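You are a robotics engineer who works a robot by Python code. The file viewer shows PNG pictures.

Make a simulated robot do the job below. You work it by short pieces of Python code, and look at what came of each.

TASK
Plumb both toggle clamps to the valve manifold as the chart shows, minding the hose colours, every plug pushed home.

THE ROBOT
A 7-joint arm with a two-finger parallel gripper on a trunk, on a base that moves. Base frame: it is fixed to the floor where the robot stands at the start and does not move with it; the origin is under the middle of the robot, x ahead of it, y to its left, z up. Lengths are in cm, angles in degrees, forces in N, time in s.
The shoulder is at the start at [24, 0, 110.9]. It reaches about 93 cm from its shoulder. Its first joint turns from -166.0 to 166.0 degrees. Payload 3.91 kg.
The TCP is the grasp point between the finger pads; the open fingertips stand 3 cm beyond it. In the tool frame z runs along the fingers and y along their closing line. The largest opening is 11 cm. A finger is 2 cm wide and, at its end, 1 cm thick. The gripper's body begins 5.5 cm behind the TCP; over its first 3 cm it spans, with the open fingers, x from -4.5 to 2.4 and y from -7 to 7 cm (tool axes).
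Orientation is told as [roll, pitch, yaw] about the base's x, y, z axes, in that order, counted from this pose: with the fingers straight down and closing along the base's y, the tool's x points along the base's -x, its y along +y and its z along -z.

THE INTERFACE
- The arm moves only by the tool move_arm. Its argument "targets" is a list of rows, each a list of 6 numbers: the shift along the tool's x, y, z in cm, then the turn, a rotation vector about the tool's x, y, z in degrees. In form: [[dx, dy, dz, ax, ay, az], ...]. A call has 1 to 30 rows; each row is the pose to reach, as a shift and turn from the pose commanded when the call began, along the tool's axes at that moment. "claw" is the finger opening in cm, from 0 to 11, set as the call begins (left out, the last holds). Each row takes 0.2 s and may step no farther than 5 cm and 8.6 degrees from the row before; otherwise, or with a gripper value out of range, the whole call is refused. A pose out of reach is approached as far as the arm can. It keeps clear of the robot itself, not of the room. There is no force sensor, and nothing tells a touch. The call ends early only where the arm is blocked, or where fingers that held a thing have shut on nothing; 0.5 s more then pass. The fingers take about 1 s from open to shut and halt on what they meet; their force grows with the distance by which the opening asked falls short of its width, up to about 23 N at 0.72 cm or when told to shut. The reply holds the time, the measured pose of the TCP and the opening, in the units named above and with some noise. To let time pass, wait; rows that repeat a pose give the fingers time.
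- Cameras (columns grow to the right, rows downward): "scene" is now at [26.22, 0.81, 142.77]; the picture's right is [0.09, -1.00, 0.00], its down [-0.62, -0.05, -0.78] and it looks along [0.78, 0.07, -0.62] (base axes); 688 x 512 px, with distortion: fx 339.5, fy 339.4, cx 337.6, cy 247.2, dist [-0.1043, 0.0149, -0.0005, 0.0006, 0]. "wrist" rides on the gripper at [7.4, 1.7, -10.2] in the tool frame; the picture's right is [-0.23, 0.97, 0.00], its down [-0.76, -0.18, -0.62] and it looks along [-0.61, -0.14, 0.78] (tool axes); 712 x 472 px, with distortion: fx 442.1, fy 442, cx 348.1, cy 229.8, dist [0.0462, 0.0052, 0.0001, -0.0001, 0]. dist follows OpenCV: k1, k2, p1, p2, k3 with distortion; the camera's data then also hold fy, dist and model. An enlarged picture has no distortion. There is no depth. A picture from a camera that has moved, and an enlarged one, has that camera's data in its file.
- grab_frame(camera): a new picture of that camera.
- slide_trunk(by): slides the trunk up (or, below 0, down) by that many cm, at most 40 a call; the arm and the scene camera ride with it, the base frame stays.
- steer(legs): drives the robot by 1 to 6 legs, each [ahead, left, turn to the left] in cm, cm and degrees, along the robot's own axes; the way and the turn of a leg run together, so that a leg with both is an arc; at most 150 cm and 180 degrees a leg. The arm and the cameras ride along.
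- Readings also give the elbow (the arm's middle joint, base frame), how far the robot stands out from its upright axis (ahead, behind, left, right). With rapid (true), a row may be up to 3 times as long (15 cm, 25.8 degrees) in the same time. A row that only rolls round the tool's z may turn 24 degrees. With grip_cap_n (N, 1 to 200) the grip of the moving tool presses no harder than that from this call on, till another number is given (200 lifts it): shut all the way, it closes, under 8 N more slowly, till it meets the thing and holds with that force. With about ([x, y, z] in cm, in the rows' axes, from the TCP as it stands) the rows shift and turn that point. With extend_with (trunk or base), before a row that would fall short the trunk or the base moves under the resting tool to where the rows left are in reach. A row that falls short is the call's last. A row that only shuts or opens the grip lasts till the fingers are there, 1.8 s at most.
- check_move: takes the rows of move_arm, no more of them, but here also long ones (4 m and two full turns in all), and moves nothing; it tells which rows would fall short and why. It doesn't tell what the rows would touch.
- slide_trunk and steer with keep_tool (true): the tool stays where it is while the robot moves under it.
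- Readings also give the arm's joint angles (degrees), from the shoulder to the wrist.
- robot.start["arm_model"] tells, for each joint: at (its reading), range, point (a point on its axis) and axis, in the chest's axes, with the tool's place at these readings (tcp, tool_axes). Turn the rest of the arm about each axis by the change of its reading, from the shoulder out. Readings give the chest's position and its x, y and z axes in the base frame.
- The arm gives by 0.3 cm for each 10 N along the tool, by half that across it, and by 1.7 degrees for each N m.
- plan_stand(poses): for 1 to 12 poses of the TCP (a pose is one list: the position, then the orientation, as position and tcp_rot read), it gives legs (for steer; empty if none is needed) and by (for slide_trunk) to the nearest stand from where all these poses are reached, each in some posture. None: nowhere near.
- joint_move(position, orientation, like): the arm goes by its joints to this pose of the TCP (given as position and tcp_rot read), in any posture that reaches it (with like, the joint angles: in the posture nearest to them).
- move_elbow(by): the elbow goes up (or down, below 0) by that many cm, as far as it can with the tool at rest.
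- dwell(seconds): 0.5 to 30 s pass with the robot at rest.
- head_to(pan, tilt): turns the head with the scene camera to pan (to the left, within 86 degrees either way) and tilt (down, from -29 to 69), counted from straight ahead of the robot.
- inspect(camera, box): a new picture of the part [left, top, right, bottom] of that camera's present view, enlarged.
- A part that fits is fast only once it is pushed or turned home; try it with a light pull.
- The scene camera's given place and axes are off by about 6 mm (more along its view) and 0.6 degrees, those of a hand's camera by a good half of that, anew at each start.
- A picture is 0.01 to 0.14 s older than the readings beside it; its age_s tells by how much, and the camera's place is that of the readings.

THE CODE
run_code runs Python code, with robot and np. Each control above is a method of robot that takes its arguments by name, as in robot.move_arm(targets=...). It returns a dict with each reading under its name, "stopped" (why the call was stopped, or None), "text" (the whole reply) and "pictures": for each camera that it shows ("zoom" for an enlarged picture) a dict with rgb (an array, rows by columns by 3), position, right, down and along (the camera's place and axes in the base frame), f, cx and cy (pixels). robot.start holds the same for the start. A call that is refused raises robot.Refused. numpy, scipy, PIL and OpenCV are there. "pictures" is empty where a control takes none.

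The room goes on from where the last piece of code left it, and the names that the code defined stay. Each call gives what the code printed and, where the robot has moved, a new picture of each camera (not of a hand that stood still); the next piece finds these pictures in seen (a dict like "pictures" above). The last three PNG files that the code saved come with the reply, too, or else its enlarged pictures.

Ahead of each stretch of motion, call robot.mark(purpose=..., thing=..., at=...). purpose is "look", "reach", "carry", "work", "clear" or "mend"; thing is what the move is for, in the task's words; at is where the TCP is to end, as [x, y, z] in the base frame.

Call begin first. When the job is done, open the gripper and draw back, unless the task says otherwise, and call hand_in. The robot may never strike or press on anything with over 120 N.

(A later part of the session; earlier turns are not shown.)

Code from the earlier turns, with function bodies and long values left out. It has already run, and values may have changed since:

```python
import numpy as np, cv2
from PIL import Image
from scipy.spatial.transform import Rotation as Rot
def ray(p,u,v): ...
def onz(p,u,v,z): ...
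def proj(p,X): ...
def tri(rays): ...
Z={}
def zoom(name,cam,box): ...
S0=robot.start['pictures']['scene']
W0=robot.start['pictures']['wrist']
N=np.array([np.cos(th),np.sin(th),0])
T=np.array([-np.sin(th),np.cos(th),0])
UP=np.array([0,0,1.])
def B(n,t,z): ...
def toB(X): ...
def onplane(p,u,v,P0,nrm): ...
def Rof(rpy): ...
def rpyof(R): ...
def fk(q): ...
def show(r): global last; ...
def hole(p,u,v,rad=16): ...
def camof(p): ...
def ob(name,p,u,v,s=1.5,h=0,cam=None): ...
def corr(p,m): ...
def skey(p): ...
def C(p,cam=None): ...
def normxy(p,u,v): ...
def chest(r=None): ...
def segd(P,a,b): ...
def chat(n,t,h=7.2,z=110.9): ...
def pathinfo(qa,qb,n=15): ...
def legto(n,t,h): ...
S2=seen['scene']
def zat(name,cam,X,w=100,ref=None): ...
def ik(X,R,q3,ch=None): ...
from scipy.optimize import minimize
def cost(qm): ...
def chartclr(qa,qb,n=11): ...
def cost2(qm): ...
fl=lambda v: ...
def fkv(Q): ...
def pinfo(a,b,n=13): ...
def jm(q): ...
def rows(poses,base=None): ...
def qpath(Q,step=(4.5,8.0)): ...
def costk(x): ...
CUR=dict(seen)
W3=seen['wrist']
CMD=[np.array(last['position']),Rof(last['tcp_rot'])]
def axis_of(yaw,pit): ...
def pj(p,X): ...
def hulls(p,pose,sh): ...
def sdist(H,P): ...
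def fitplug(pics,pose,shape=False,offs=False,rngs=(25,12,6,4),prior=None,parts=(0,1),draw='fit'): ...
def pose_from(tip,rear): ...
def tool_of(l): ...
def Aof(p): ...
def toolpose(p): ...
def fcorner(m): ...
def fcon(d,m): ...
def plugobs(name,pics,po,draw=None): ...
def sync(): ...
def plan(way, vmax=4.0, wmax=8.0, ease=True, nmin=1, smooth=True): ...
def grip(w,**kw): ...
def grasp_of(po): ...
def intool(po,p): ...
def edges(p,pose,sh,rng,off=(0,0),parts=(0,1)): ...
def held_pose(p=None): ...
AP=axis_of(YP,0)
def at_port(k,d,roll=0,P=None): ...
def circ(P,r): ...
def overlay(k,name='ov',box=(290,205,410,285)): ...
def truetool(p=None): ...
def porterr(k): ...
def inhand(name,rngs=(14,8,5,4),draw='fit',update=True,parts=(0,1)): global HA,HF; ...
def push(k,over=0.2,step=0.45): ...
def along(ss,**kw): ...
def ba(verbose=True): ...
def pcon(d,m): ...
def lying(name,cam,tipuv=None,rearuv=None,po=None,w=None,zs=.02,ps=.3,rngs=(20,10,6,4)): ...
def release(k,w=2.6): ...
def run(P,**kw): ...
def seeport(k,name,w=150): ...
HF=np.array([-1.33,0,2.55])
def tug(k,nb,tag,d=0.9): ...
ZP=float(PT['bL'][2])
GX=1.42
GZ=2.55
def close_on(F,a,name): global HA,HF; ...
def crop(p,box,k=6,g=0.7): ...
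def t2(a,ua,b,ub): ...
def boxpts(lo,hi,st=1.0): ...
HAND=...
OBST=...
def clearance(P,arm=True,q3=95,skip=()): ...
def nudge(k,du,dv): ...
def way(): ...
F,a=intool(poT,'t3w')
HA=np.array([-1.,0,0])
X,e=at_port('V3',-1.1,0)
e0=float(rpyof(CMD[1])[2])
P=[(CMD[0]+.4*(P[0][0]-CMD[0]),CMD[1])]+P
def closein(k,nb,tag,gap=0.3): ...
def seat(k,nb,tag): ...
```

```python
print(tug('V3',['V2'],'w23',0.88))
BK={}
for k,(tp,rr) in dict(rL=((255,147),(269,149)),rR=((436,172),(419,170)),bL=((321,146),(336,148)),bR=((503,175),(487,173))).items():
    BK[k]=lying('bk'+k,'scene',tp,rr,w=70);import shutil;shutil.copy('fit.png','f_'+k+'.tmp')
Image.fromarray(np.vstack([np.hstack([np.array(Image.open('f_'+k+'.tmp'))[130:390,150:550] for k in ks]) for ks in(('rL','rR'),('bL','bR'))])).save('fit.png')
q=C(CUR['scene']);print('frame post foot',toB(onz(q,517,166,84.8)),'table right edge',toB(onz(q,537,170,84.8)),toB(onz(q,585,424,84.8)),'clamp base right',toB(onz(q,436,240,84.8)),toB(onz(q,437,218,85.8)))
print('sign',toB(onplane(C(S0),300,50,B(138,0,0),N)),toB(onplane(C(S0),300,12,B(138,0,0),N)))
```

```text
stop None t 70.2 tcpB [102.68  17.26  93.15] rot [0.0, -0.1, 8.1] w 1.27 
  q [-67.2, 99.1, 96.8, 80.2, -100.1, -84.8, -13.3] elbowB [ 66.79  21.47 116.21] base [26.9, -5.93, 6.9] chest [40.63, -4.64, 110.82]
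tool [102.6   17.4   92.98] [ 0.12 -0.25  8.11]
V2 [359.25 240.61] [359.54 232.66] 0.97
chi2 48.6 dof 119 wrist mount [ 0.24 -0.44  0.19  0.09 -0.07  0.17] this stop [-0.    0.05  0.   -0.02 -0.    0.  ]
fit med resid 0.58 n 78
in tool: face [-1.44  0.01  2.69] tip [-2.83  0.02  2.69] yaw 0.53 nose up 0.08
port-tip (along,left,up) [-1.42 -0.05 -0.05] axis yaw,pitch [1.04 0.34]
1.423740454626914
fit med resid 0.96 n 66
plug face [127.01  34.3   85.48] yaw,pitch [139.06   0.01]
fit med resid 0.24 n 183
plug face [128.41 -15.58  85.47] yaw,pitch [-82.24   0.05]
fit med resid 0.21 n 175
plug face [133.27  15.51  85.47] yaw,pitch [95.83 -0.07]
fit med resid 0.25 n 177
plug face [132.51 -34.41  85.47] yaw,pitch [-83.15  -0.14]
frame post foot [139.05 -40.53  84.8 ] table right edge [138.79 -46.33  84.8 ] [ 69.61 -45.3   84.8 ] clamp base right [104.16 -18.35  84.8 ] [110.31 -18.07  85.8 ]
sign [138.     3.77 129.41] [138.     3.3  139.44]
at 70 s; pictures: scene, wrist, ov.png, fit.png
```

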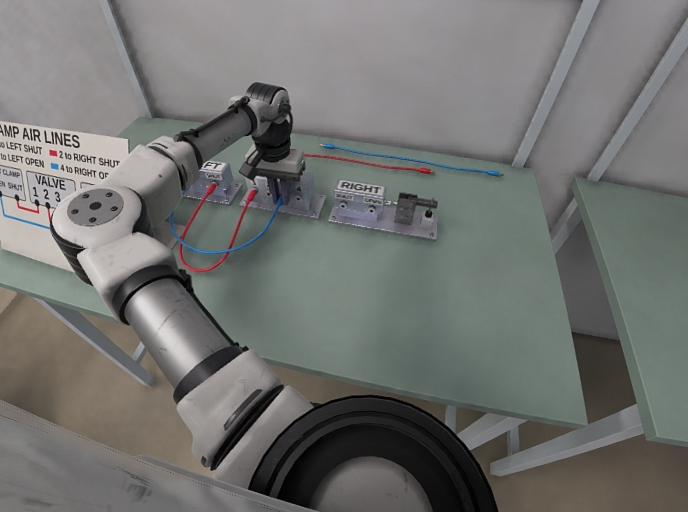

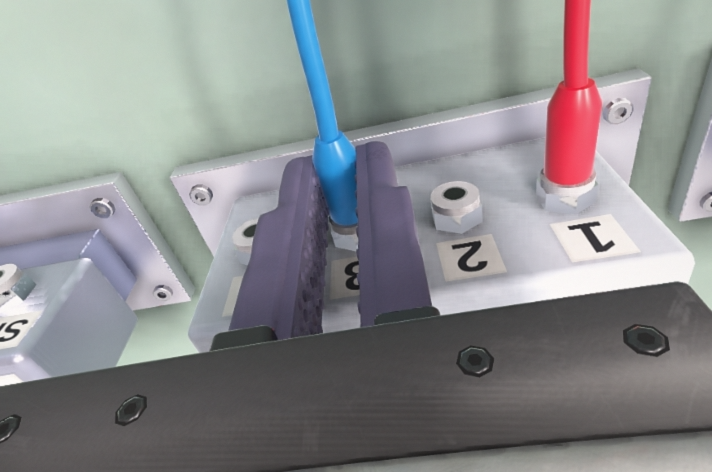

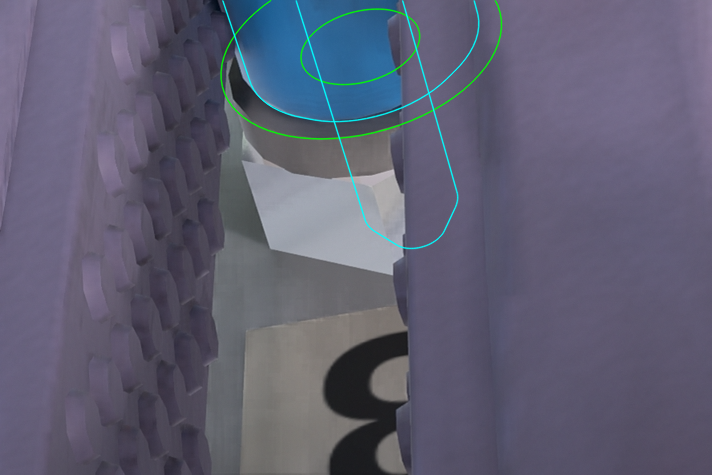

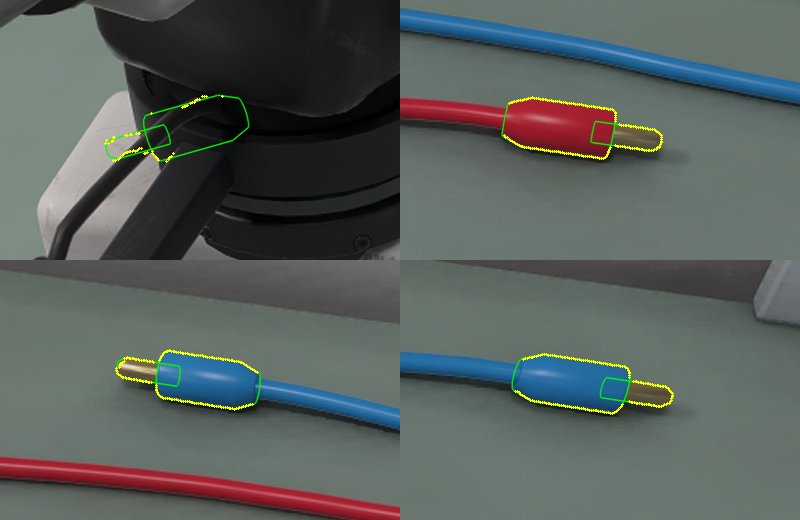

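```python
q=C('bkL');po=pose_from(onz(q,48,177,ZP),onz(q,138,190,ZP))
BK['rL'],_,_=fitplug(['bkL'],po,prior=lambda po:np.array([(po[2]-ZP)/.02,po[4]/.3]),rngs=(12,6,4),draw=None);print(toB(BK['rL'][:3]),BK['rL'][3:])
print('wall',[toB(onz(C(W0),*uv,0)) for uv in[(500,236),(690,183),(200,318)]],toB(onz(C(S0),535,313,0)),toB(onz(C(S2),585,346,0)))
wf=dict(W3);wf.update({k:Z['t1w'][k] for k in('position','right','down','along')})
for z in (0,15,30): print(z,[toB(onz(wf,*uv,z)) for uv in[(77,53),(169,162)]])
print(last['stands out'],toB(np.r_[last['robot x, y, heading'][:2],0]))
for k in ('rL','rR','bL'):
    G,e=grasp_of(BK[k]);print(k,toB(G),robot.plan_stand(poses=[fl(G)+fl(e)])['text'])
```

```text
fit med resid 0.34 n 162
[128.19  34.41  85.47] [97.32 -0.13]
wall [array([142.5 , -13.18,   0.  ]), array([141.16,  48.01,   0.  ]), array([ 143.33, -142.07,   -0.  ])] [ 142.34 -120.84    0.  ] [ 141.97 -109.76    0.  ]
0 [array([9.12, 5.07, 0.  ]), array([  8.23, -26.64,   0.  ])]
15 [array([19.11,  5.34, 15.  ]), array([ 18.35, -21.96,  15.  ])]
30 [array([29.11,  5.61, 30.  ]), array([ 28.47, -17.27,  30.  ])]
[81.5, 34.0, 38.2, 34.0] [25.94 -9.25  0.  ]
rL [128.19  32.99  88.02] legs: [[30.0, 15.0, 0.0]]
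by: 0.0
rR [128.39 -14.16  88.02] legs: [[22.5, 0.0, 0.0]]
by: 0.0
bL [133.24  14.09  88.02] legs: [[30.0, 7.5, 0.0]]
by: 0.0
at 70 s; pictures: scene, wrist
```

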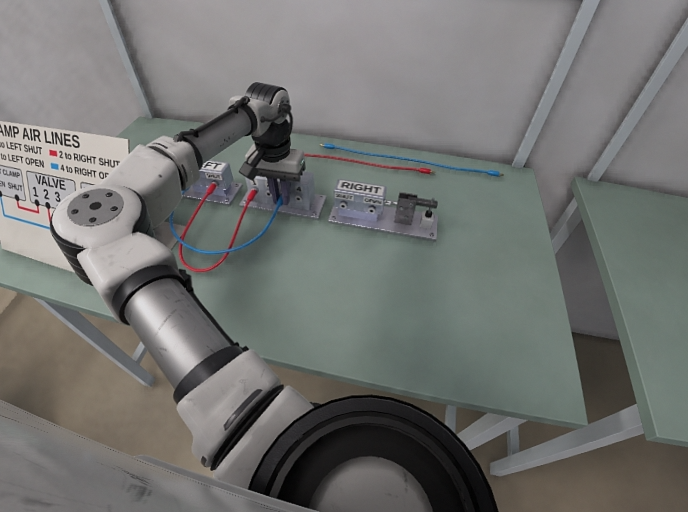

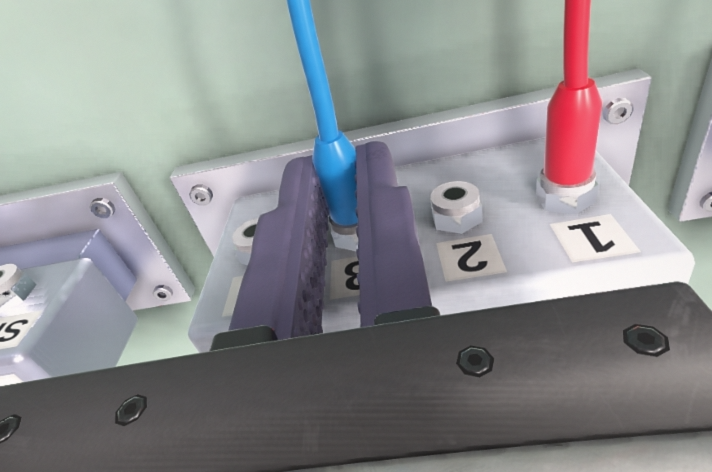

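```python
poT=BK['rL'].copy();poT[2]=ZP;poT[4]=0;G,e=grasp_of(poT)
print('front lift rod',toB(onplane(wf,215,240,B(0,-23.5,0),T)))
release('V3',3.0)
c_,Rc=chest();sh=c_+Rc@[10,0,0];dB=B(70.3,-4.5,0)-sh*[1,1,0];leg=fl((Rc.T@dB)[:2])+[0.];print(leg)
P=plan([(CMD[0]+B(-0.3,0,7.5),[0,0,7.6]),(G-dB+13*UP,e)],vmax=4.2);t=robot.check_move(targets=rows(P+[(G-dB,Rof(e))]))['text'];print(len(P),t);clearance(P,q3=100,skip=('plug',))
```

```text
front lift rod [ 42.15 -23.5   54.84]
stop None t 70.9 tcpB [102.5   17.45  92.9 ] rot [0.1, -0.2, 8.2] w 2.95 
  q [-67.5, 99.1, 96.8, 80.8, -100.0, -84.7, -13.5] elbowB [ 66.61  21.64 116.44] base [26.85, -5.94, 6.9] chest [40.51, -4.7, 110.78]
[20.670641403196505, 5.400852790495324, 0.0]
13 every row is in reach
{('fing', 'valve'): (0.7, 1), ('fing', 'hoses'): (3.8, 0), 'forearm': (18.1, 12)}
at 71 s; pictures: scene, wrist
```

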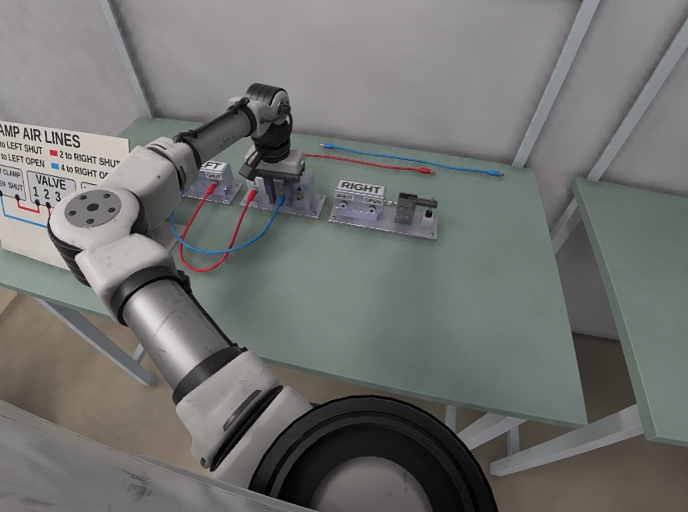

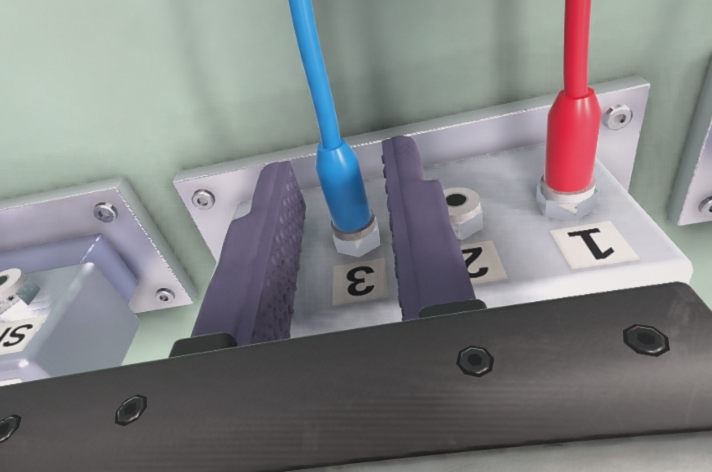

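```python
dB=B(68.3,-2.5,0)-sh*[1,1,0];leg=fl((Rc.T@dB)[:2])+[0.];print(leg)
P=plan([(CMD[0]+B(-0.6,0,5.5),[0,0,8]),(CMD[0]+B(0,3,8),[0,0,35]),(G-dB+13*UP,e)],vmax=4.2);t=robot.check_move(targets=rows(P+[(G-dB,Rof(e))]))['text'];print(len(P),t);clearance(P,arm=False,skip=('plug',))
assert t.startswith('every')
robot.mark(purpose='reach',thing='left plug of the rear red hose',at=fl(G))
run(P);show(robot.steer(legs=[leg]));sync()
poT=lying('t4w','wrist',po=poT,zs=.05)
```

```text
[18.66019689103881, 7.39035344732734, 0.0]
14 every row is in reach
{('fing', 'valve'): (1.6, 0), ('fing', 'hoses'): (4.0, 0)}
stop None t 74.1 tcpB [109.56  25.65 100.96] rot [0.5, 0.2, 97.3] w 2.95 
  q [-48.5, 102.4, 100.1, 35.8, -105.4, -94.7, -77.0] elbowB [ 75.62  14.1  118.  ] base [26.86, -5.94, 6.9] chest [40.51, -4.71, 110.79]
stop None t 76.2 tcpB [128.51  32.45 100.91] rot [0.4, 0.0, 97.0] w 2.95 
  q [-48.6, 102.4, 100.1, 36.0, -105.4, -94.6, -77.0] elbowB [ 94.48  21.29 117.93] base [44.41, 2.83, 6.8] chest [58.3, 4.69, 110.76]
tool [128.46  32.48 100.91] [ 0.53  0.01 96.99]
fit med resid 0.22 n 179
plug face [128.09  34.5   85.43] yaw,pitch [97.53 -0.21]
at 76 s; pictures: scene, wrist, fit.png
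```

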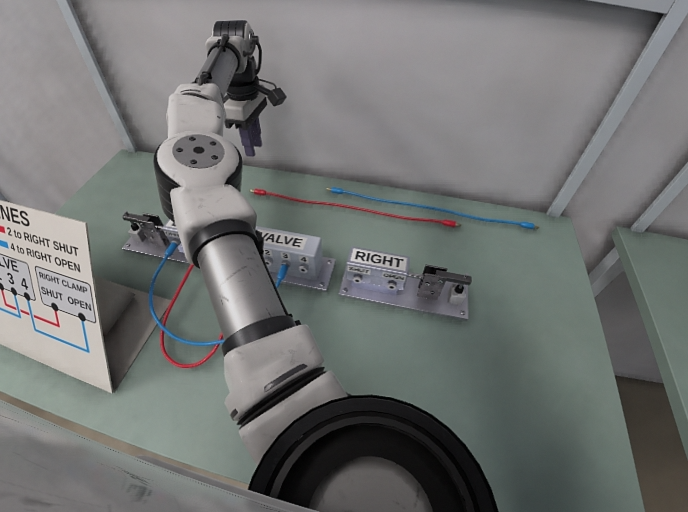

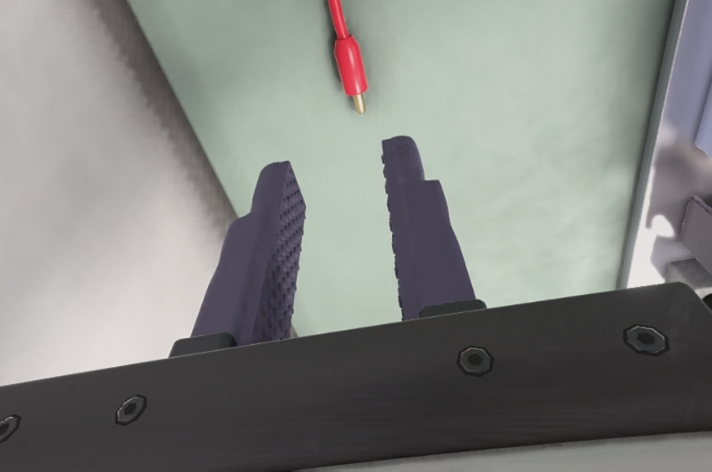

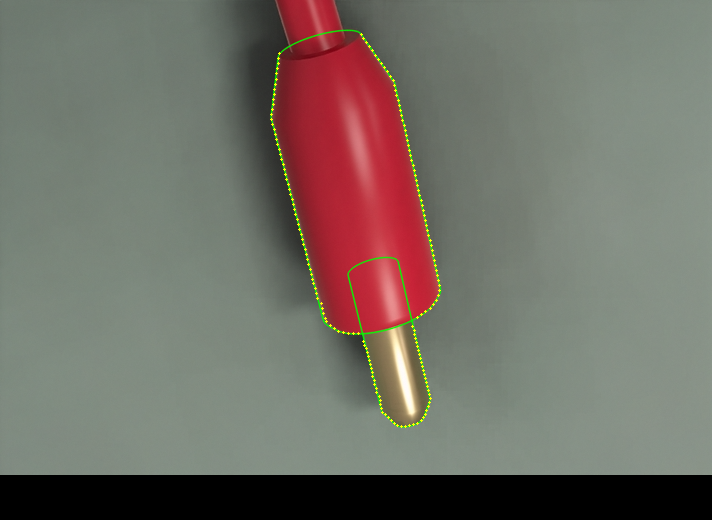

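```python
def close_on(F,a,name):
    global HF,HA
    d=F-[-GX,0,GZ];assert np.abs(d).max()<1.2
    R=CMD[1]@Rot.from_rotvec([0,0,-np.arctan2(a[1],-a[0])]).as_matrix()
    if abs(d[0])>0.17 or abs(d[1])>0.3 or d[2]>0.14: run([(CMD[0]+CMD[1]@(d+[0,0,.1*(d[2]>.1)]),R)])
    grip(0);sync()
    HF,HA=np.array([-GX,0,GZ]),np.array([-1.,0,0]);inhand(name,draw='fit0',rngs=(20,10,6,4))
    assert 1.15<last['gripper_width']<1.45
poT[2]=ZP;poT[4]=0;G,e=grasp_of(poT)
run(plan([(G+5*UP,e),(G-0.2*UP,e)],vmax=3.0));sync()
poT=lying('t4x','wrist',po=poT,zs=.07);F,a=intool(poT,'t4x');close_on(F,a,'h24')
```

```text
stop None t 77.8 tcpB [128.33  33.05  87.96] rot [0.0, 0.1, 97.6] w 2.95 
  q [-52.0, 92.9, 102.8, 42.6, -101.5, -83.5, -80.3] elbowB [ 93.57  23.25 111.57] base [44.44, 2.85, 6.8] chest [58.34, 4.71, 110.78]
tool [128.29  33.07  87.9 ] [-0.02 -0.06 97.58]
fit med resid 0.37 n 167
plug face [128.26  34.6   85.36] yaw,pitch [97.63 -0.03]
in tool: face [-1.53  0.02  2.54] tip [-2.92  0.02  2.54] yaw 0.06 nose up -0.09
stop None t 78.8 tcpB [128.33  33.1   87.97] rot [0.0, 0.0, 97.6] w 1.28 
  q [-51.9, 92.9, 102.8, 42.5, -101.5, -83.5, -80.2] elbowB [ 93.57  23.25 111.57] base [44.44, 2.85, 6.8] chest [58.35, 4.71, 110.78]
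tool [128.29  33.12  87.92] [-0.02 -0.07 97.58]
fit med resid 0.45 n 95
in tool: face [-1.49 -0.02  2.56] tip [-2.88 -0.01  2.55] yaw 0.39 nose up 0.37
at 79 s; pictures: scene, wrist, fit.png, fit0.png
```

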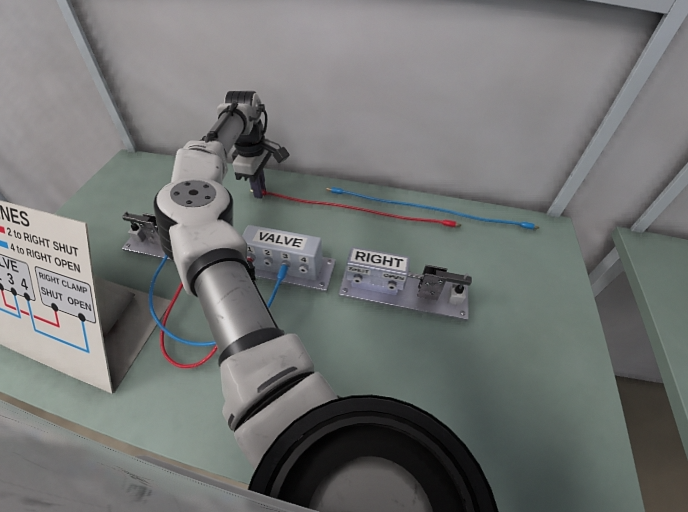

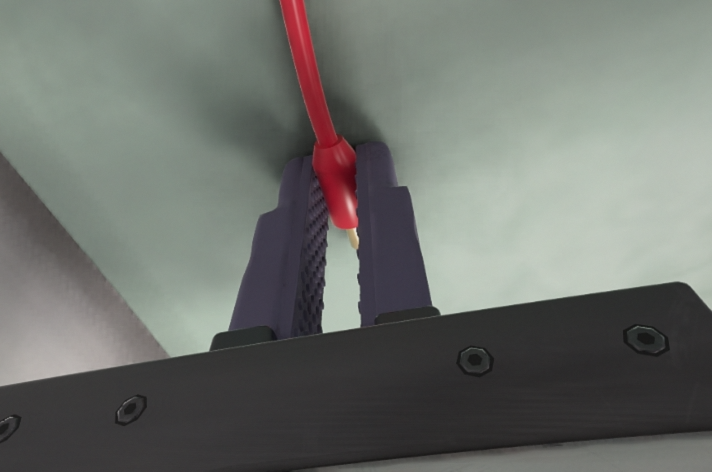

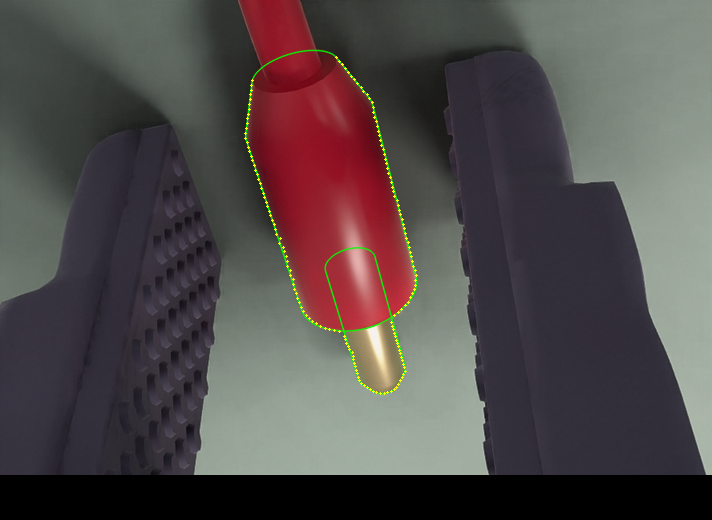

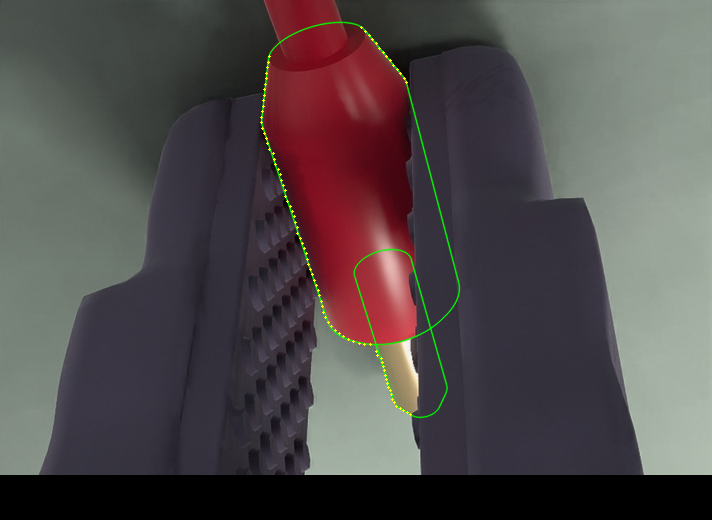

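```python
def hang(Lg=11.8,th0=0,mp=8,h=None):
    n=23;l=np.r_[[2.]*22,4.4];w=np.r_[[2.]*22,mp]
    def E(t):
        z=np.cumsum(l*np.sin(t));zm=z-l*np.sin(t)/2;d=np.diff(np.r_[np.radians(th0),t])
        return .5*Lg**3*(d**2/2).sum()+(w*zm).sum()+(0 if h is None else 30*(np.clip(-h-z,0,None)**2).sum())
    t=minimize(E,np.full(n,-.3),method='L-BFGS-B').x;return (l*np.cos(t)).sum()+1.5,(l*np.sin(t)).sum(),np.degrees(t[-1])
for h in (10,20,30,36,40,None): print(h,np.round(hang(h=h),1),np.round(hang(9,h=h),1))
WAY=[(CMD[0]+B(-0.5,-0.5,7),[0,0,97.6]),(B(125,25,115),[-12,0,97.6]),(B(122,9,129),[-22,0,97.6]),(B(119,-8,132),[-22,0,97.6])]
P=plan(WAY,vmax=3.6);print(len(P),robot.check_move(targets=rows(P+[(B(108,-8,132),Rof([-22,0,97.6]))]))['text'])
for X,R in P[::3]+P[-1:]:
    for q3 in (100,80):
        q,c,pts=ik(X,R,q3);print(toB(X).round(),q.round(),round(c,1),pts[3].round(),end=' | ')
    print()
```

```text
10 [ 47.8 -10.1  -0.2] [ 47.2 -10.1  -0.1]
20 [ 42.6 -20.1   0.3] [ 40.8 -20.1  -0.1]
30 [ 34.8 -30.3  -4.4] [ 31.5 -30.1   0.4]
36 [ 30.3 -36.3 -25.1] [ 25.2 -36.2  -4.8]
40 [ 25.7 -40.2 -43.1] [ 22.  -40.2 -23.8]
None [  9.5 -45.8 -89.4] [  6.2 -47.  -90. ]
20 every row is in reach
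[128.  33.  90.] [ -53.   93.  100.   44. -100.  -86.  -81.] 0.0 [ 93.  24. 112.] | [128.  33.  90.] [-53.  86.  80.  44. -80. -93. -81.] 0.0 [ 93.  24. 109.] | 
[127.  31. 100.] [ -58.  105.  100.   55. -108.  -87.  -87.] 0.0 [ 90.  25. 119.] | [127.  31. 100.] [-58.  94.  80.  55. -88. -97. -88.] 0.0 [ 91.  26. 114.] | 
[126.  27. 110.] [ -63.  117.  100.   65. -119.  -84.  -92.] 0.0 [ 86.  24. 127.] | [126.  27. 110.] [-63. 105.  80.  65. -99. -96. -96.] 0.0 [ 88.  26. 120.] | 
[124.  20. 119.] [ -58.  124.  100.   60. -127.  -90.  -92.] 5.6 [ 88.  21. 130.] | [124.  20. 119.] [ -66.  116.   80.   73. -110.  -92. -103.] 0.0 [ 85.  25. 127.] | 
[123.  12. 125.] [ -37.  124.  100.   34. -124. -110.  -91.] 36.3 [ 95.  13. 130.] | [123.  12. 125.] [ -62.  124.   80.   73. -117.  -92. -109.] 2.7 [ 86.  22. 131.] | 
[121.   2. 130.] [  -8.  124.  100.    2. -104. -115.  -86.] 64.1 [ 99.  -2. 130.] | [121.   2. 130.] [ -45.  124.   80.   63. -116. -103. -116.] 25.8 [ 92.  16. 131.] | 
[119.  -7. 132.] [   4.  124.  100.    2.  -99. -115.  -96.] 84.5 [ 98.  -9. 130.] | [119.  -7. 132.] [ -29.  124.   80.   57. -110. -112. -126.] 44.3 [ 96.   8. 131.] | 
[119.  -8. 132.] [   5.  124.  100.    2.  -98. -115.  -97.] 85.7 [ 98.  -9. 130.] | [119.  -8. 132.] [ -27.  124.   80.   57. -109. -113. -127.] 45.5 [ 96.   7. 131.] |
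at 79 s; pictures: scene, wrist
```

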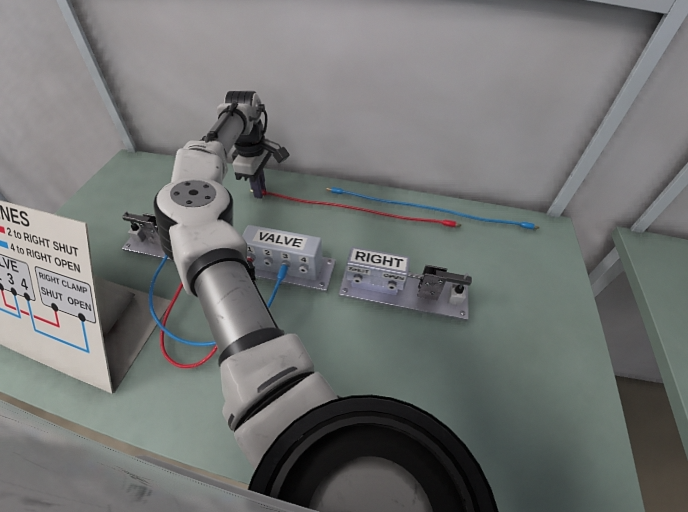

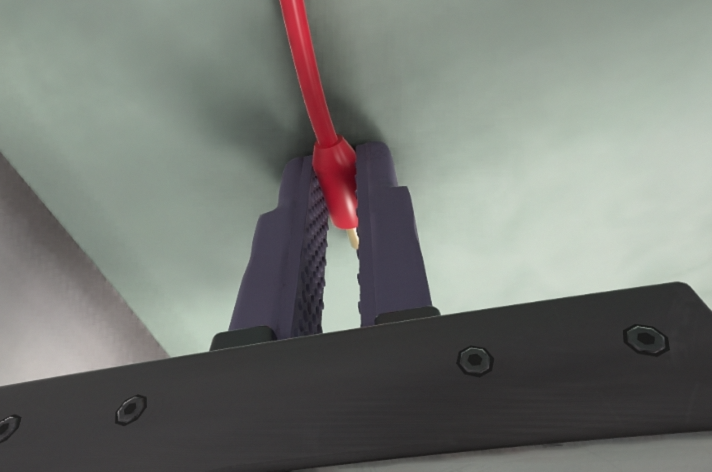

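```python
WAY=[(CMD[0]+B(-0.4,-0.4,7),[0,0,97.6]),(B(125,26,115),[-12,0,97.6]),(B(122,10,131),[-24,0,97.6]),(B(118,-13,134),[-24,0,97.6])]
P=plan(WAY,vmax=3.4);P=[(CMD[0]+.35*(P[0][0]-CMD[0]),CMD[1])]+P;t=robot.check_move(targets=rows(P))['text'];print(len(P),t);assert t.startswith('every')
robot.mark(purpose='carry',thing='rear red hose plug to valve port 2',at=fl(at_port('V2',1.4)[0]))
run(P);sync();inhand('h25')
```

```text
25 every row is in reach
stop None t 84.3 tcpB [117.82 -13.02 134.09] rot [-24.2, 0.0, 97.3] w 1.28 
  q [-37.4, 123.9, 58.5, 80.6, -101.5, -108.3, -143.7] elbowB [ 93.46  12.16 132.35] base [44.44, 2.85, 6.8] chest [58.34, 4.71, 110.71]
tool [117.75 -12.95 133.99] [-24.02   0.04  97.22]
fit med resid 0.3 n 95
in tool: face [-1.52 -0.03  2.59] tip [-2.91 -0.03  2.59] yaw 0.2 nose up 0.14
at 86 s; pictures: scene, wrist, fit.png
```

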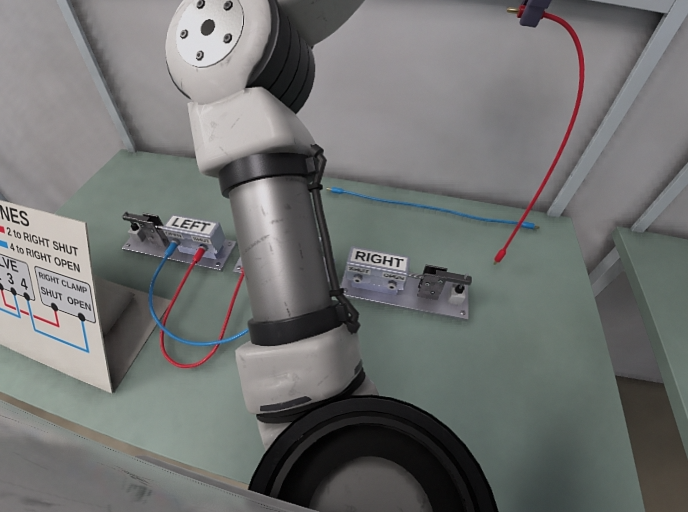

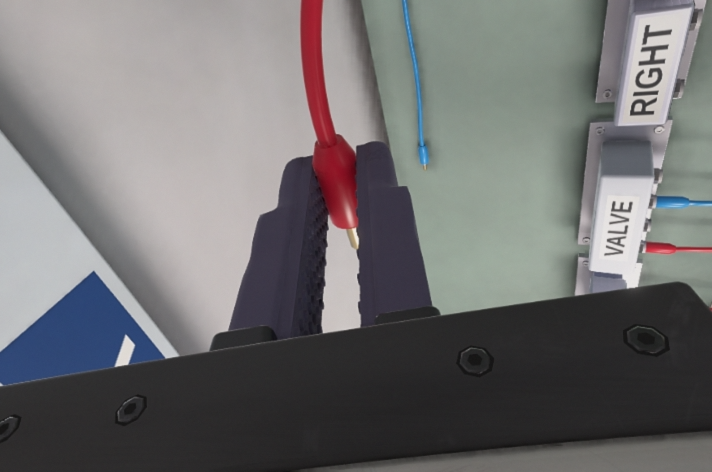

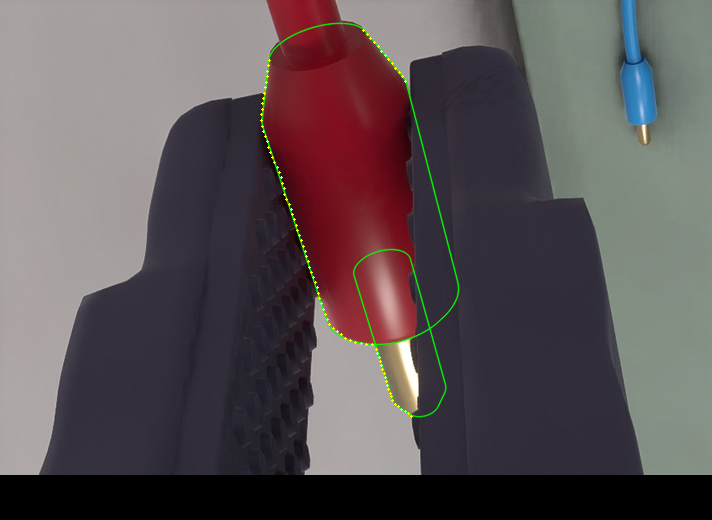

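```python
q=C(CUR['scene']);tl=toB(onplane(q,495,266,B(118.5,0,0),N));print('tail',tl);assert tl[1]<-21
show(robot.steer(legs=[[-16,0,0]]));sync()
```

```text
tail [118.5  -24.46  84.83]
stop None t 91.6 tcpB [101.52 -12.87 134.05] rot [-24.2, 0.1, 97.2] w 1.28 
  q [-37.4, 123.8, 58.5, 80.7, -101.5, -108.3, -143.7] elbowB [ 77.04  12.5  132.26] base [28.57, 0.68, 7.0] chest [42.2, 2.72, 110.73]
tool [101.62 -12.91 134.09] [-24.19   0.15  97.25]
at 93 s; pictures: scene, wrist
```

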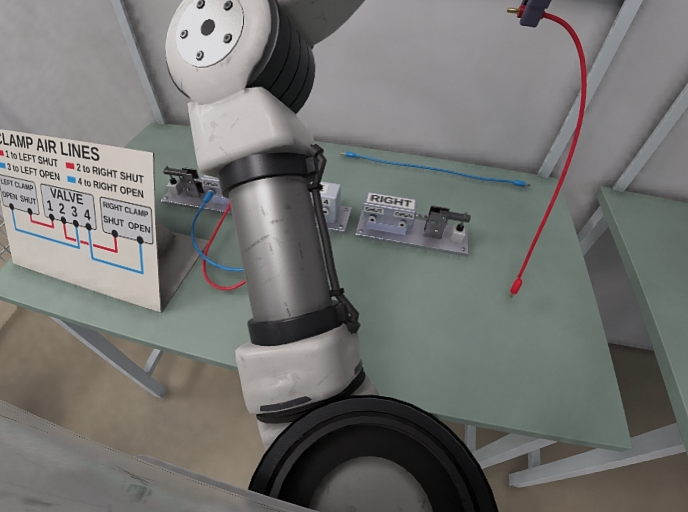

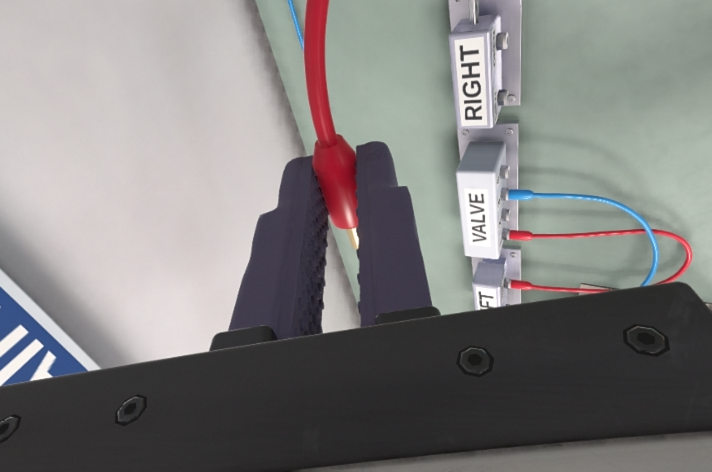

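```python
def tailtip(p,col='r',x0=430):
    im=p['rgb'].astype(int);m=(im[...,0]-im[...,1]>50) if col=='r' else (im[...,2]-im[...,0]>55)
    m[:,:x0]=0;yy,xx=np.nonzero(m);i=yy>=yy.max()-2;return xx[i].mean(),yy[i].mean()
for i in range(6):
    g=robot.grab_frame(camera='scene');p=g['pictures']['scene'];uv=tailtip(p);print(g['taken'],uv,toB(onz(C(p),*uv,87.5)))
```

```text
(np.float64(506.0), np.float64(198.66666666666666)) [122.35 -27.51  87.5 ]
 (np.float64(526.1666666666666), np.float64(270.8888888888889)) [100.2  -29.76  87.5 ]
 (np.float64(497.3529411764706), np.float64(254.94117647058823)) [103.14 -23.97  87.5 ]
 (np.float64(520.7647058823529), np.float64(214.58823529411765)) [117.37 -30.58  87.5 ]
 (np.float64(518.8), np.float64(300.85)) [ 92.37 -27.45  87.5 ]
 (np.float64(498.06666666666666), np.float64(213.86666666666667)) [116.19 -25.06  87.5 ]
at 99 s; pictures: none, as the robot has not moved
```

```python
P=plan([(B(91,-13,133.8),[-24,0,97.6]),(B(90.5,-10,130.5),[-22,0,97.6])],vmax=1.8);t=robot.check_move(targets=rows(P))['text'];print(len(P),t);assert t.startswith('every')
run(P);sync()
for i in range(2):
    p=robot.grab_frame(camera='scene')['pictures']['scene'];uv=tailtip(p);print(uv,toB(onz(C(p),*uv,86)))
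```

```text
9 every row is in reach
stop None t 105.4 tcpB [ 90.45 -10.07 130.59] rot [-22.2, 0.0, 97.7] w 1.28 
  q [-50.6, 118.6, 45.8, 104.2, -110.9, -111.9, -158.1] elbowB [ 73.81  19.03 129.82] base [28.3, 1.29, 7.0] chest [42.2, 2.72, 110.71]
tool [ 90.42 -10.02 130.43] [-22.18  -0.13  97.74]
(np.float64(529.2142857142857), np.float64(268.7857142857143)) [102.25 -31.3   86.  ]
(np.float64(486.92857142857144), np.float64(312.64285714285717)) [ 89.35 -21.7   86.  ]
at 108 s; pictures: scene, wrist
```

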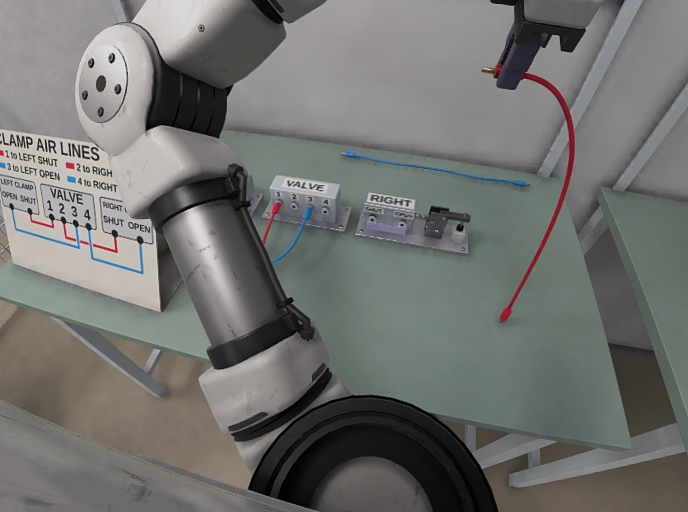

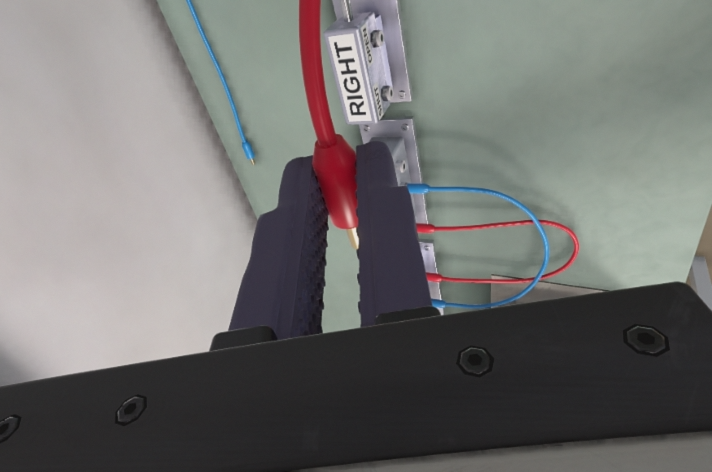

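```python
P=plan([(B(90.5,-8,125.5),[-19,0,97.6]),(B(91,3,117),[-12,0,97.6])],vmax=1.8);t=robot.check_move(targets=rows(P))['text'];print(len(P),t);assert t.startswith('every')
run(P);sync()
for i in range(2):
    p=robot.grab_frame(camera='scene')['pictures']['scene'];uv=tailtip(p);print(uv,toB(onz(C(p),*uv,85.5)))
```

```text
12 every row is in reach
stop None t 114.8 tcpB [ 90.9    2.96 117.18] rot [-11.7, 0.0, 97.4] w 1.28 
  q [-72.9, 108.0, 56.9, 116.7, -112.7, -102.1, -142.6] elbowB [ 65.13  28.18 123.65] base [28.3, 1.29, 7.0] chest [42.2, 2.72, 110.69]
tool [ 90.81   2.98 117.11] [-11.57  -0.22  97.39]
(np.float64(505.89473684210526), np.float64(341.7894736842105)) [ 84.22 -25.19  85.5 ]
(np.float64(505.89473684210526), np.float64(341.7894736842105)) [ 84.22 -25.19  85.5 ]
at 115 s; pictures: scene, wrist
```

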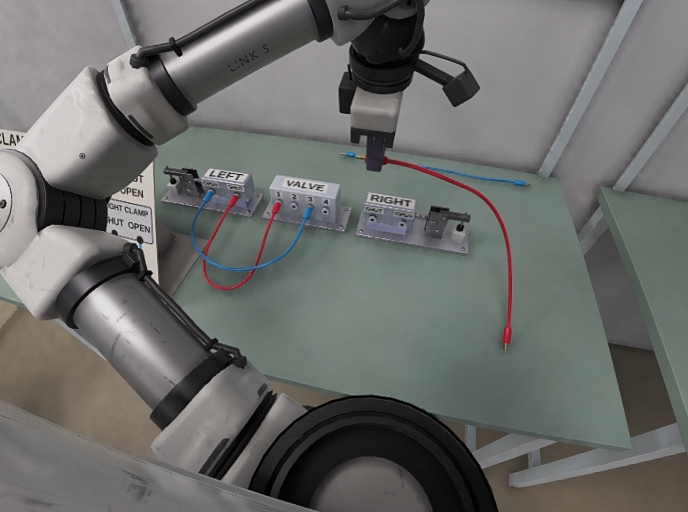

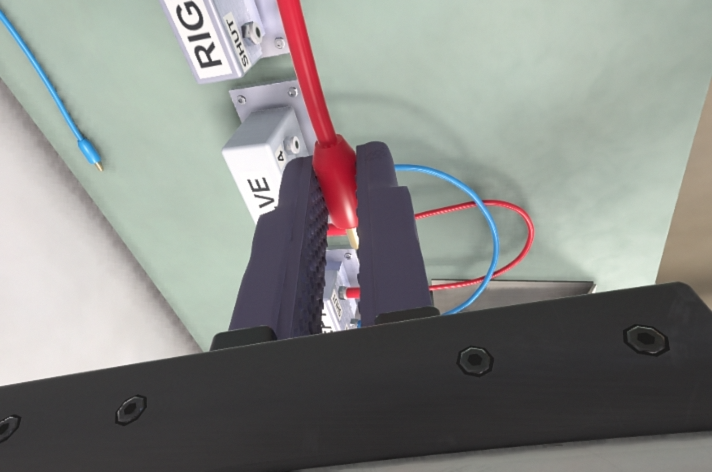

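```python
inhand('h26',draw=None);HA=np.array([-1.,0,0]);X,e=at_port('V2',-1.1,0)
HAND['fing']=np.vstack([boxpts((-1,-1.7,.5),(1,1.7,3.2),.5),boxpts((-1.1,-2.5,-5.5),(1.1,2.5,.5),.7)])
def sethoses(ts): OBST['hoses']=np.vstack([boxpts((100.9,t-.7,89.6),(105,t+.7,91),.4) for t in ts]+[boxpts((92,t-.4,89.5),(101,t+.4,90.6),.5) for t in ts])
sethoses((41.4,35,24.6,17.4))
P=plan([(B(96,17,105),[-4,0,92]),(X+B(-.7,0,6),[0,0,50]),(X+B(-.5,0,3.8),[0,0,7.6]),(X+B(-.3,0,0.6),e),(X-0.1*UP,e)],vmax=2.8,wmax=7.5);t=robot.check_move(targets=rows(P))['text'];print(len(P),t);assert t.startswith('every');clearance(P,arm=False)
run(P);sync()
seeport('V4','w27c');ba(['V2']);inhand('h27');porterr('V2');overlay('V2')
```

```text
fit med resid 0.45 n 96
in tool: face [-1.61 -0.07  2.74] tip [-2.99 -0.06  2.7 ] yaw 0.24 nose up 1.74
20 every row is in reach
{('plug', 'valve'): (2.3, 19), ('fing', 'hoses'): (1.1, 19), ('plug', 'hoses'): (2.1, 19), ('fing', 'valve'): (4.0, 19)}
stop None t 119.4 tcpB [100.26  21.06  92.78] rot [-0.5, -0.2, 7.7] w 1.28 
  q [-74.4, 88.1, 84.7, 95.7, -89.0, -95.0, -22.0] elbowB [ 65.41  30.84 109.91] base [28.3, 1.29, 7.0] chest [42.2, 2.73, 110.71]
tool [100.27  20.93  92.73] [-0.55 -0.39  7.66]
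V4 [352.62 239.83] [345.49 244.6 ] 0.99
chi2 49.5 dof 121 wrist mount [ 0.25 -0.44  0.19  0.09 -0.08  0.17] this stop [ 0.04 -0.03  0.02  0.01  0.02  0.  ]
V2 [104.02  21.01  90.29] [0.04 0.03 0.08]
fit med resid 0.43 n 95
in tool: face [-1.5  -0.01  2.57] tip [-2.89  0.    2.56] yaw 0.63 nose up 0.39
port-tip (along,left,up) [0.85 0.03 0.14] axis yaw,pitch [0.71 0.77]
at 119 s; pictures: scene, wrist, fit.png, ov.png
```

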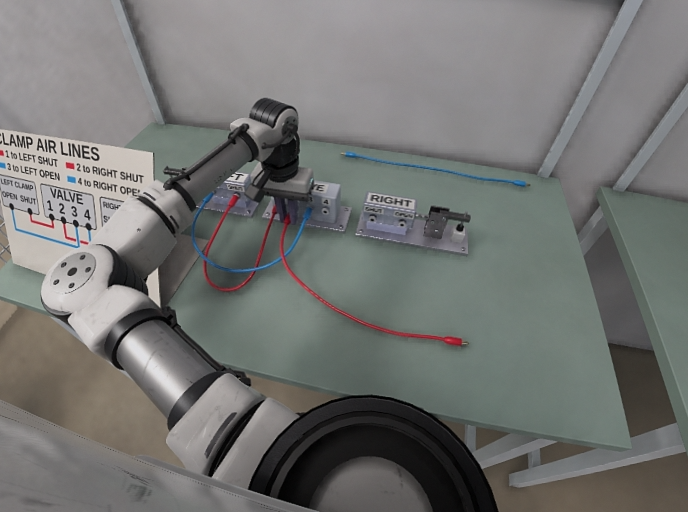

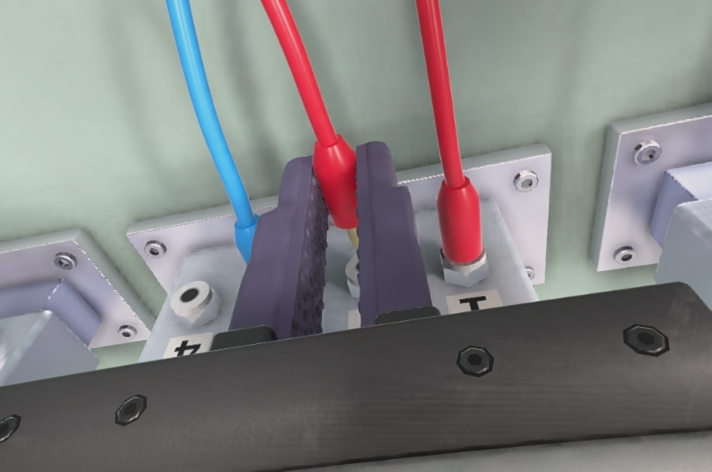

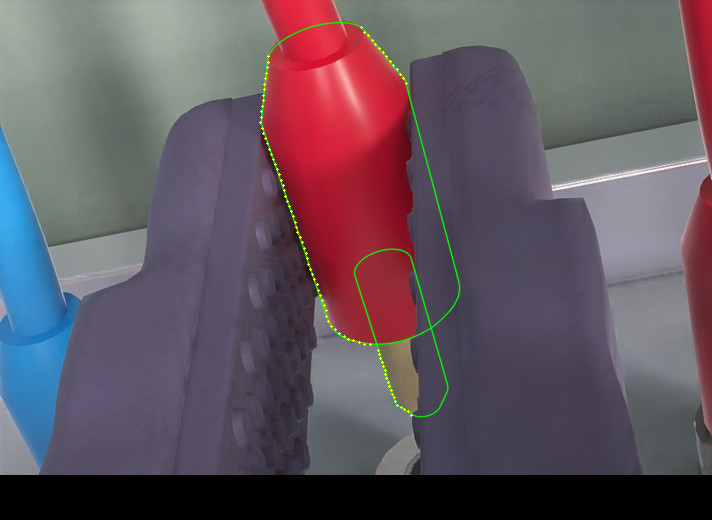

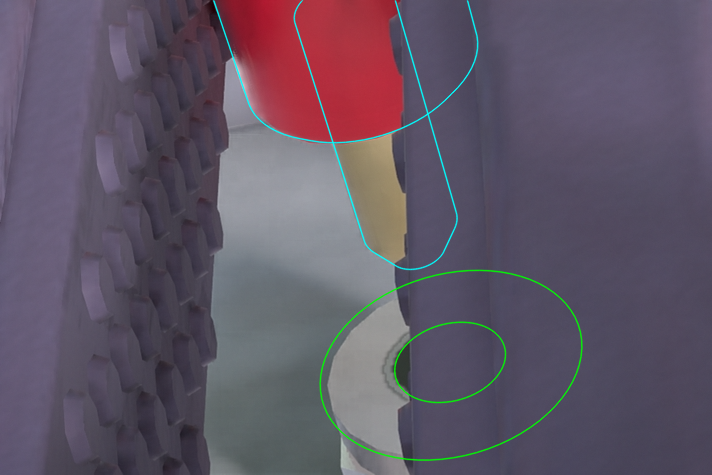

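```python
print(seat('V2',['V4'],'w28'))
```

```text
port-tip (along,left,up) [0.85 0.03 0.14] axis yaw,pitch [0.71 0.77]
cmd [103.31  20.98  92.86]
stop None t 121.1 tcpB [102.67  20.94  92.86] rot [-0.5, 0.6, 7.7] w 1.28 
  q [-70.1, 88.2, 84.5, 89.5, -88.9, -96.0, -20.2] elbowB [ 67.95  29.9  110.09] base [28.29, 1.29, 7.0] chest [42.17, 2.74, 110.79]
tool [102.61  20.94  92.87] [-0.53  0.53  7.62]
V4 [351.72 236.1 ] [338.82 236.71] 0.98
chi2 51.4 dof 123 wrist mount [ 0.26 -0.44  0.18  0.08 -0.1   0.17] this stop [ 0.07 -0.    0.03  0.    0.03 -0.  ]
fit med resid 0.37 n 75
in tool: face [-1.48 -0.01  2.57] tip [-2.87  0.    2.6 ] yaw 0.42 nose up -1.27
port-tip (along,left,up) [-1.47  0.    0.08] axis yaw,pitch [ 0.45 -1.8 ]
1.4717766768985492
at 121 s; pictures: scene, wrist, ov.png
```

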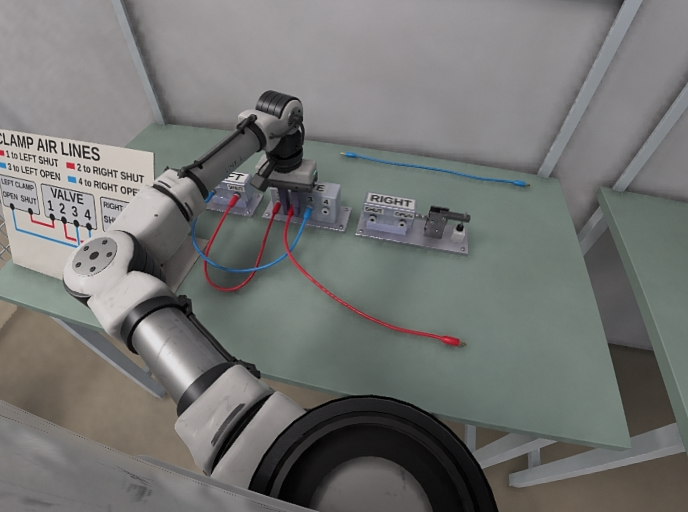

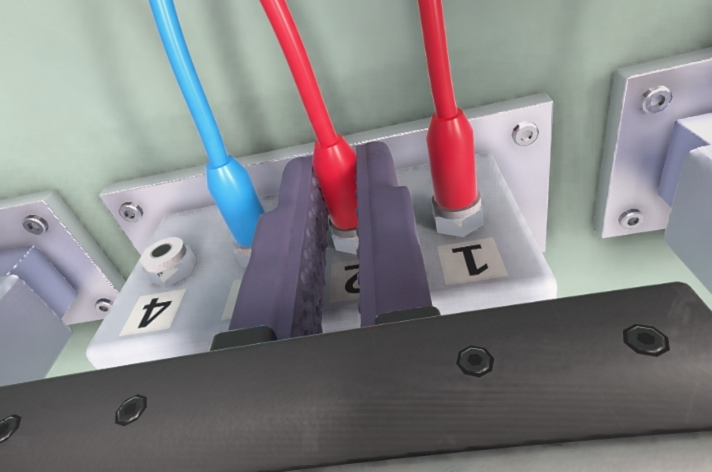

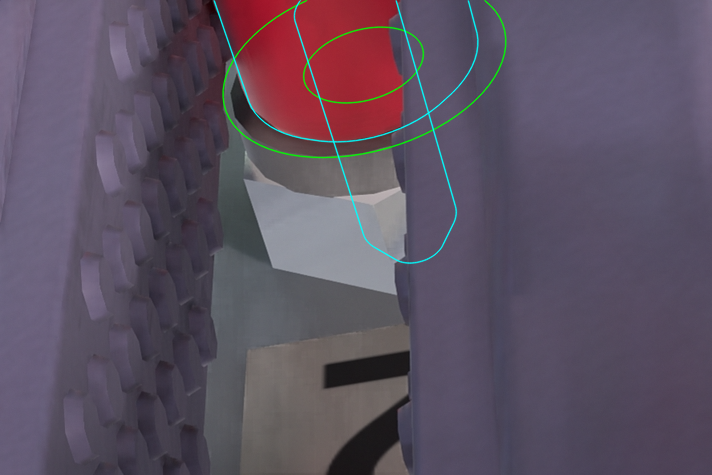

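```python
dp=tug('V2',['V4'],'w29',0.88);print(dp);assert dp>1.36
release('V2',2.5);CUR['scene']=robot.grab_frame(camera='scene')['pictures']['scene']
poT=lying('t5','scene',(467,345),(441,338),zs=.08,ps=2);assert abs(poT[4])<3;poT[2]=ZP;poT[4]=0;G,e=grasp_of(poT);print(toB(G),e)
P=plan([(CMD[0]+B(-0.4,0,3),[0,0,7.6]),(CMD[0]+B(-0.8,0,6.5),[0,0,7.6]),(B(93,2,99),[0,0,-40]),(G+6*UP,e),(G-0.3*UP,e)],vmax=4.0);t=robot.check_move(targets=rows(P))['text'];print(len(P),t);assert t.startswith('every')
robot.mark(purpose='reach',thing='free plug of the second red hose',at=fl(G))
run(P);sync()
poT=lying('t5w','wrist',po=poT,zs=.07,ps=2);F,a=intool(poT,'t5w')
```

```text
stop None t 121.6 tcpB [102.54  20.96  92.93] rot [-0.5, -0.8, 7.7] w 1.28 
  q [-71.1, 87.9, 84.2, 91.1, -88.2, -95.0, -20.7] elbowB [ 67.49  30.19 109.62] base [28.34, 1.3, 6.9] chest [42.36, 2.76, 110.78]
tool [102.49  20.91  92.77] [-0.46 -0.76  7.72]
V4 [352.57 236.64] [337.31 229.12] 0.97
chi2 54.8 dof 125 wrist mount [ 0.27 -0.43  0.18  0.09 -0.12  0.17] this stop [ 0.08  0.05  0.03 -0.02  0.04 -0.01]
fit med resid 0.43 n 75
in tool: face [-1.49 -0.    2.57] tip [-2.88  0.01  2.59] yaw 0.41 nose up -1.07
port-tip (along,left,up) [-1.47  0.01  0.07] axis yaw,pitch [ 0.55 -0.29]
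1.4735768656516413
stop None t 122.5 tcpB [102.29  21.01  92.77] rot [-0.5, -0.4, 7.7] w 2.45 
  q [-71.4, 87.7, 84.2, 91.5, -88.3, -95.3, -20.8] elbowB [ 67.07  30.25 109.43] base [28.29, 1.29, 7.0] chest [42.22, 2.69, 110.79]
fit med resid 0.25 n 181
plug face [ 82.24 -16.59  85.36] yaw,pitch [-86.18   0.27]
[ 82.32 -15.18  88.03] [0, 0, -86.18096092858202]
16 every row is in reach
stop None t 126.1 tcpB [ 82.37 -15.14  88.04] rot [-0.3, 0.2, -86.0] w 2.44 
  q [-46.3, 88.4, 93.7, 137.2, -86.5, -88.9, 1.8] elbowB [ 79.86  21.02 109.67] base [28.3, 1.29, 7.0] chest [42.18, 2.69, 110.81]
tool [ 82.3  -15.27  87.9 ] [ -0.28   0.17 -85.95]
fit med resid 0.2 n 167
plug face [ 82.02 -16.66  85.42] yaw,pitch [-86.06  -0.25]
in tool: face [-1.41 -0.19  2.47] tip [-2.8  -0.19  2.48] yaw -0.11 nose up -0.08
at 126 s; pictures: scene, wrist, ov.png, fit.png
```

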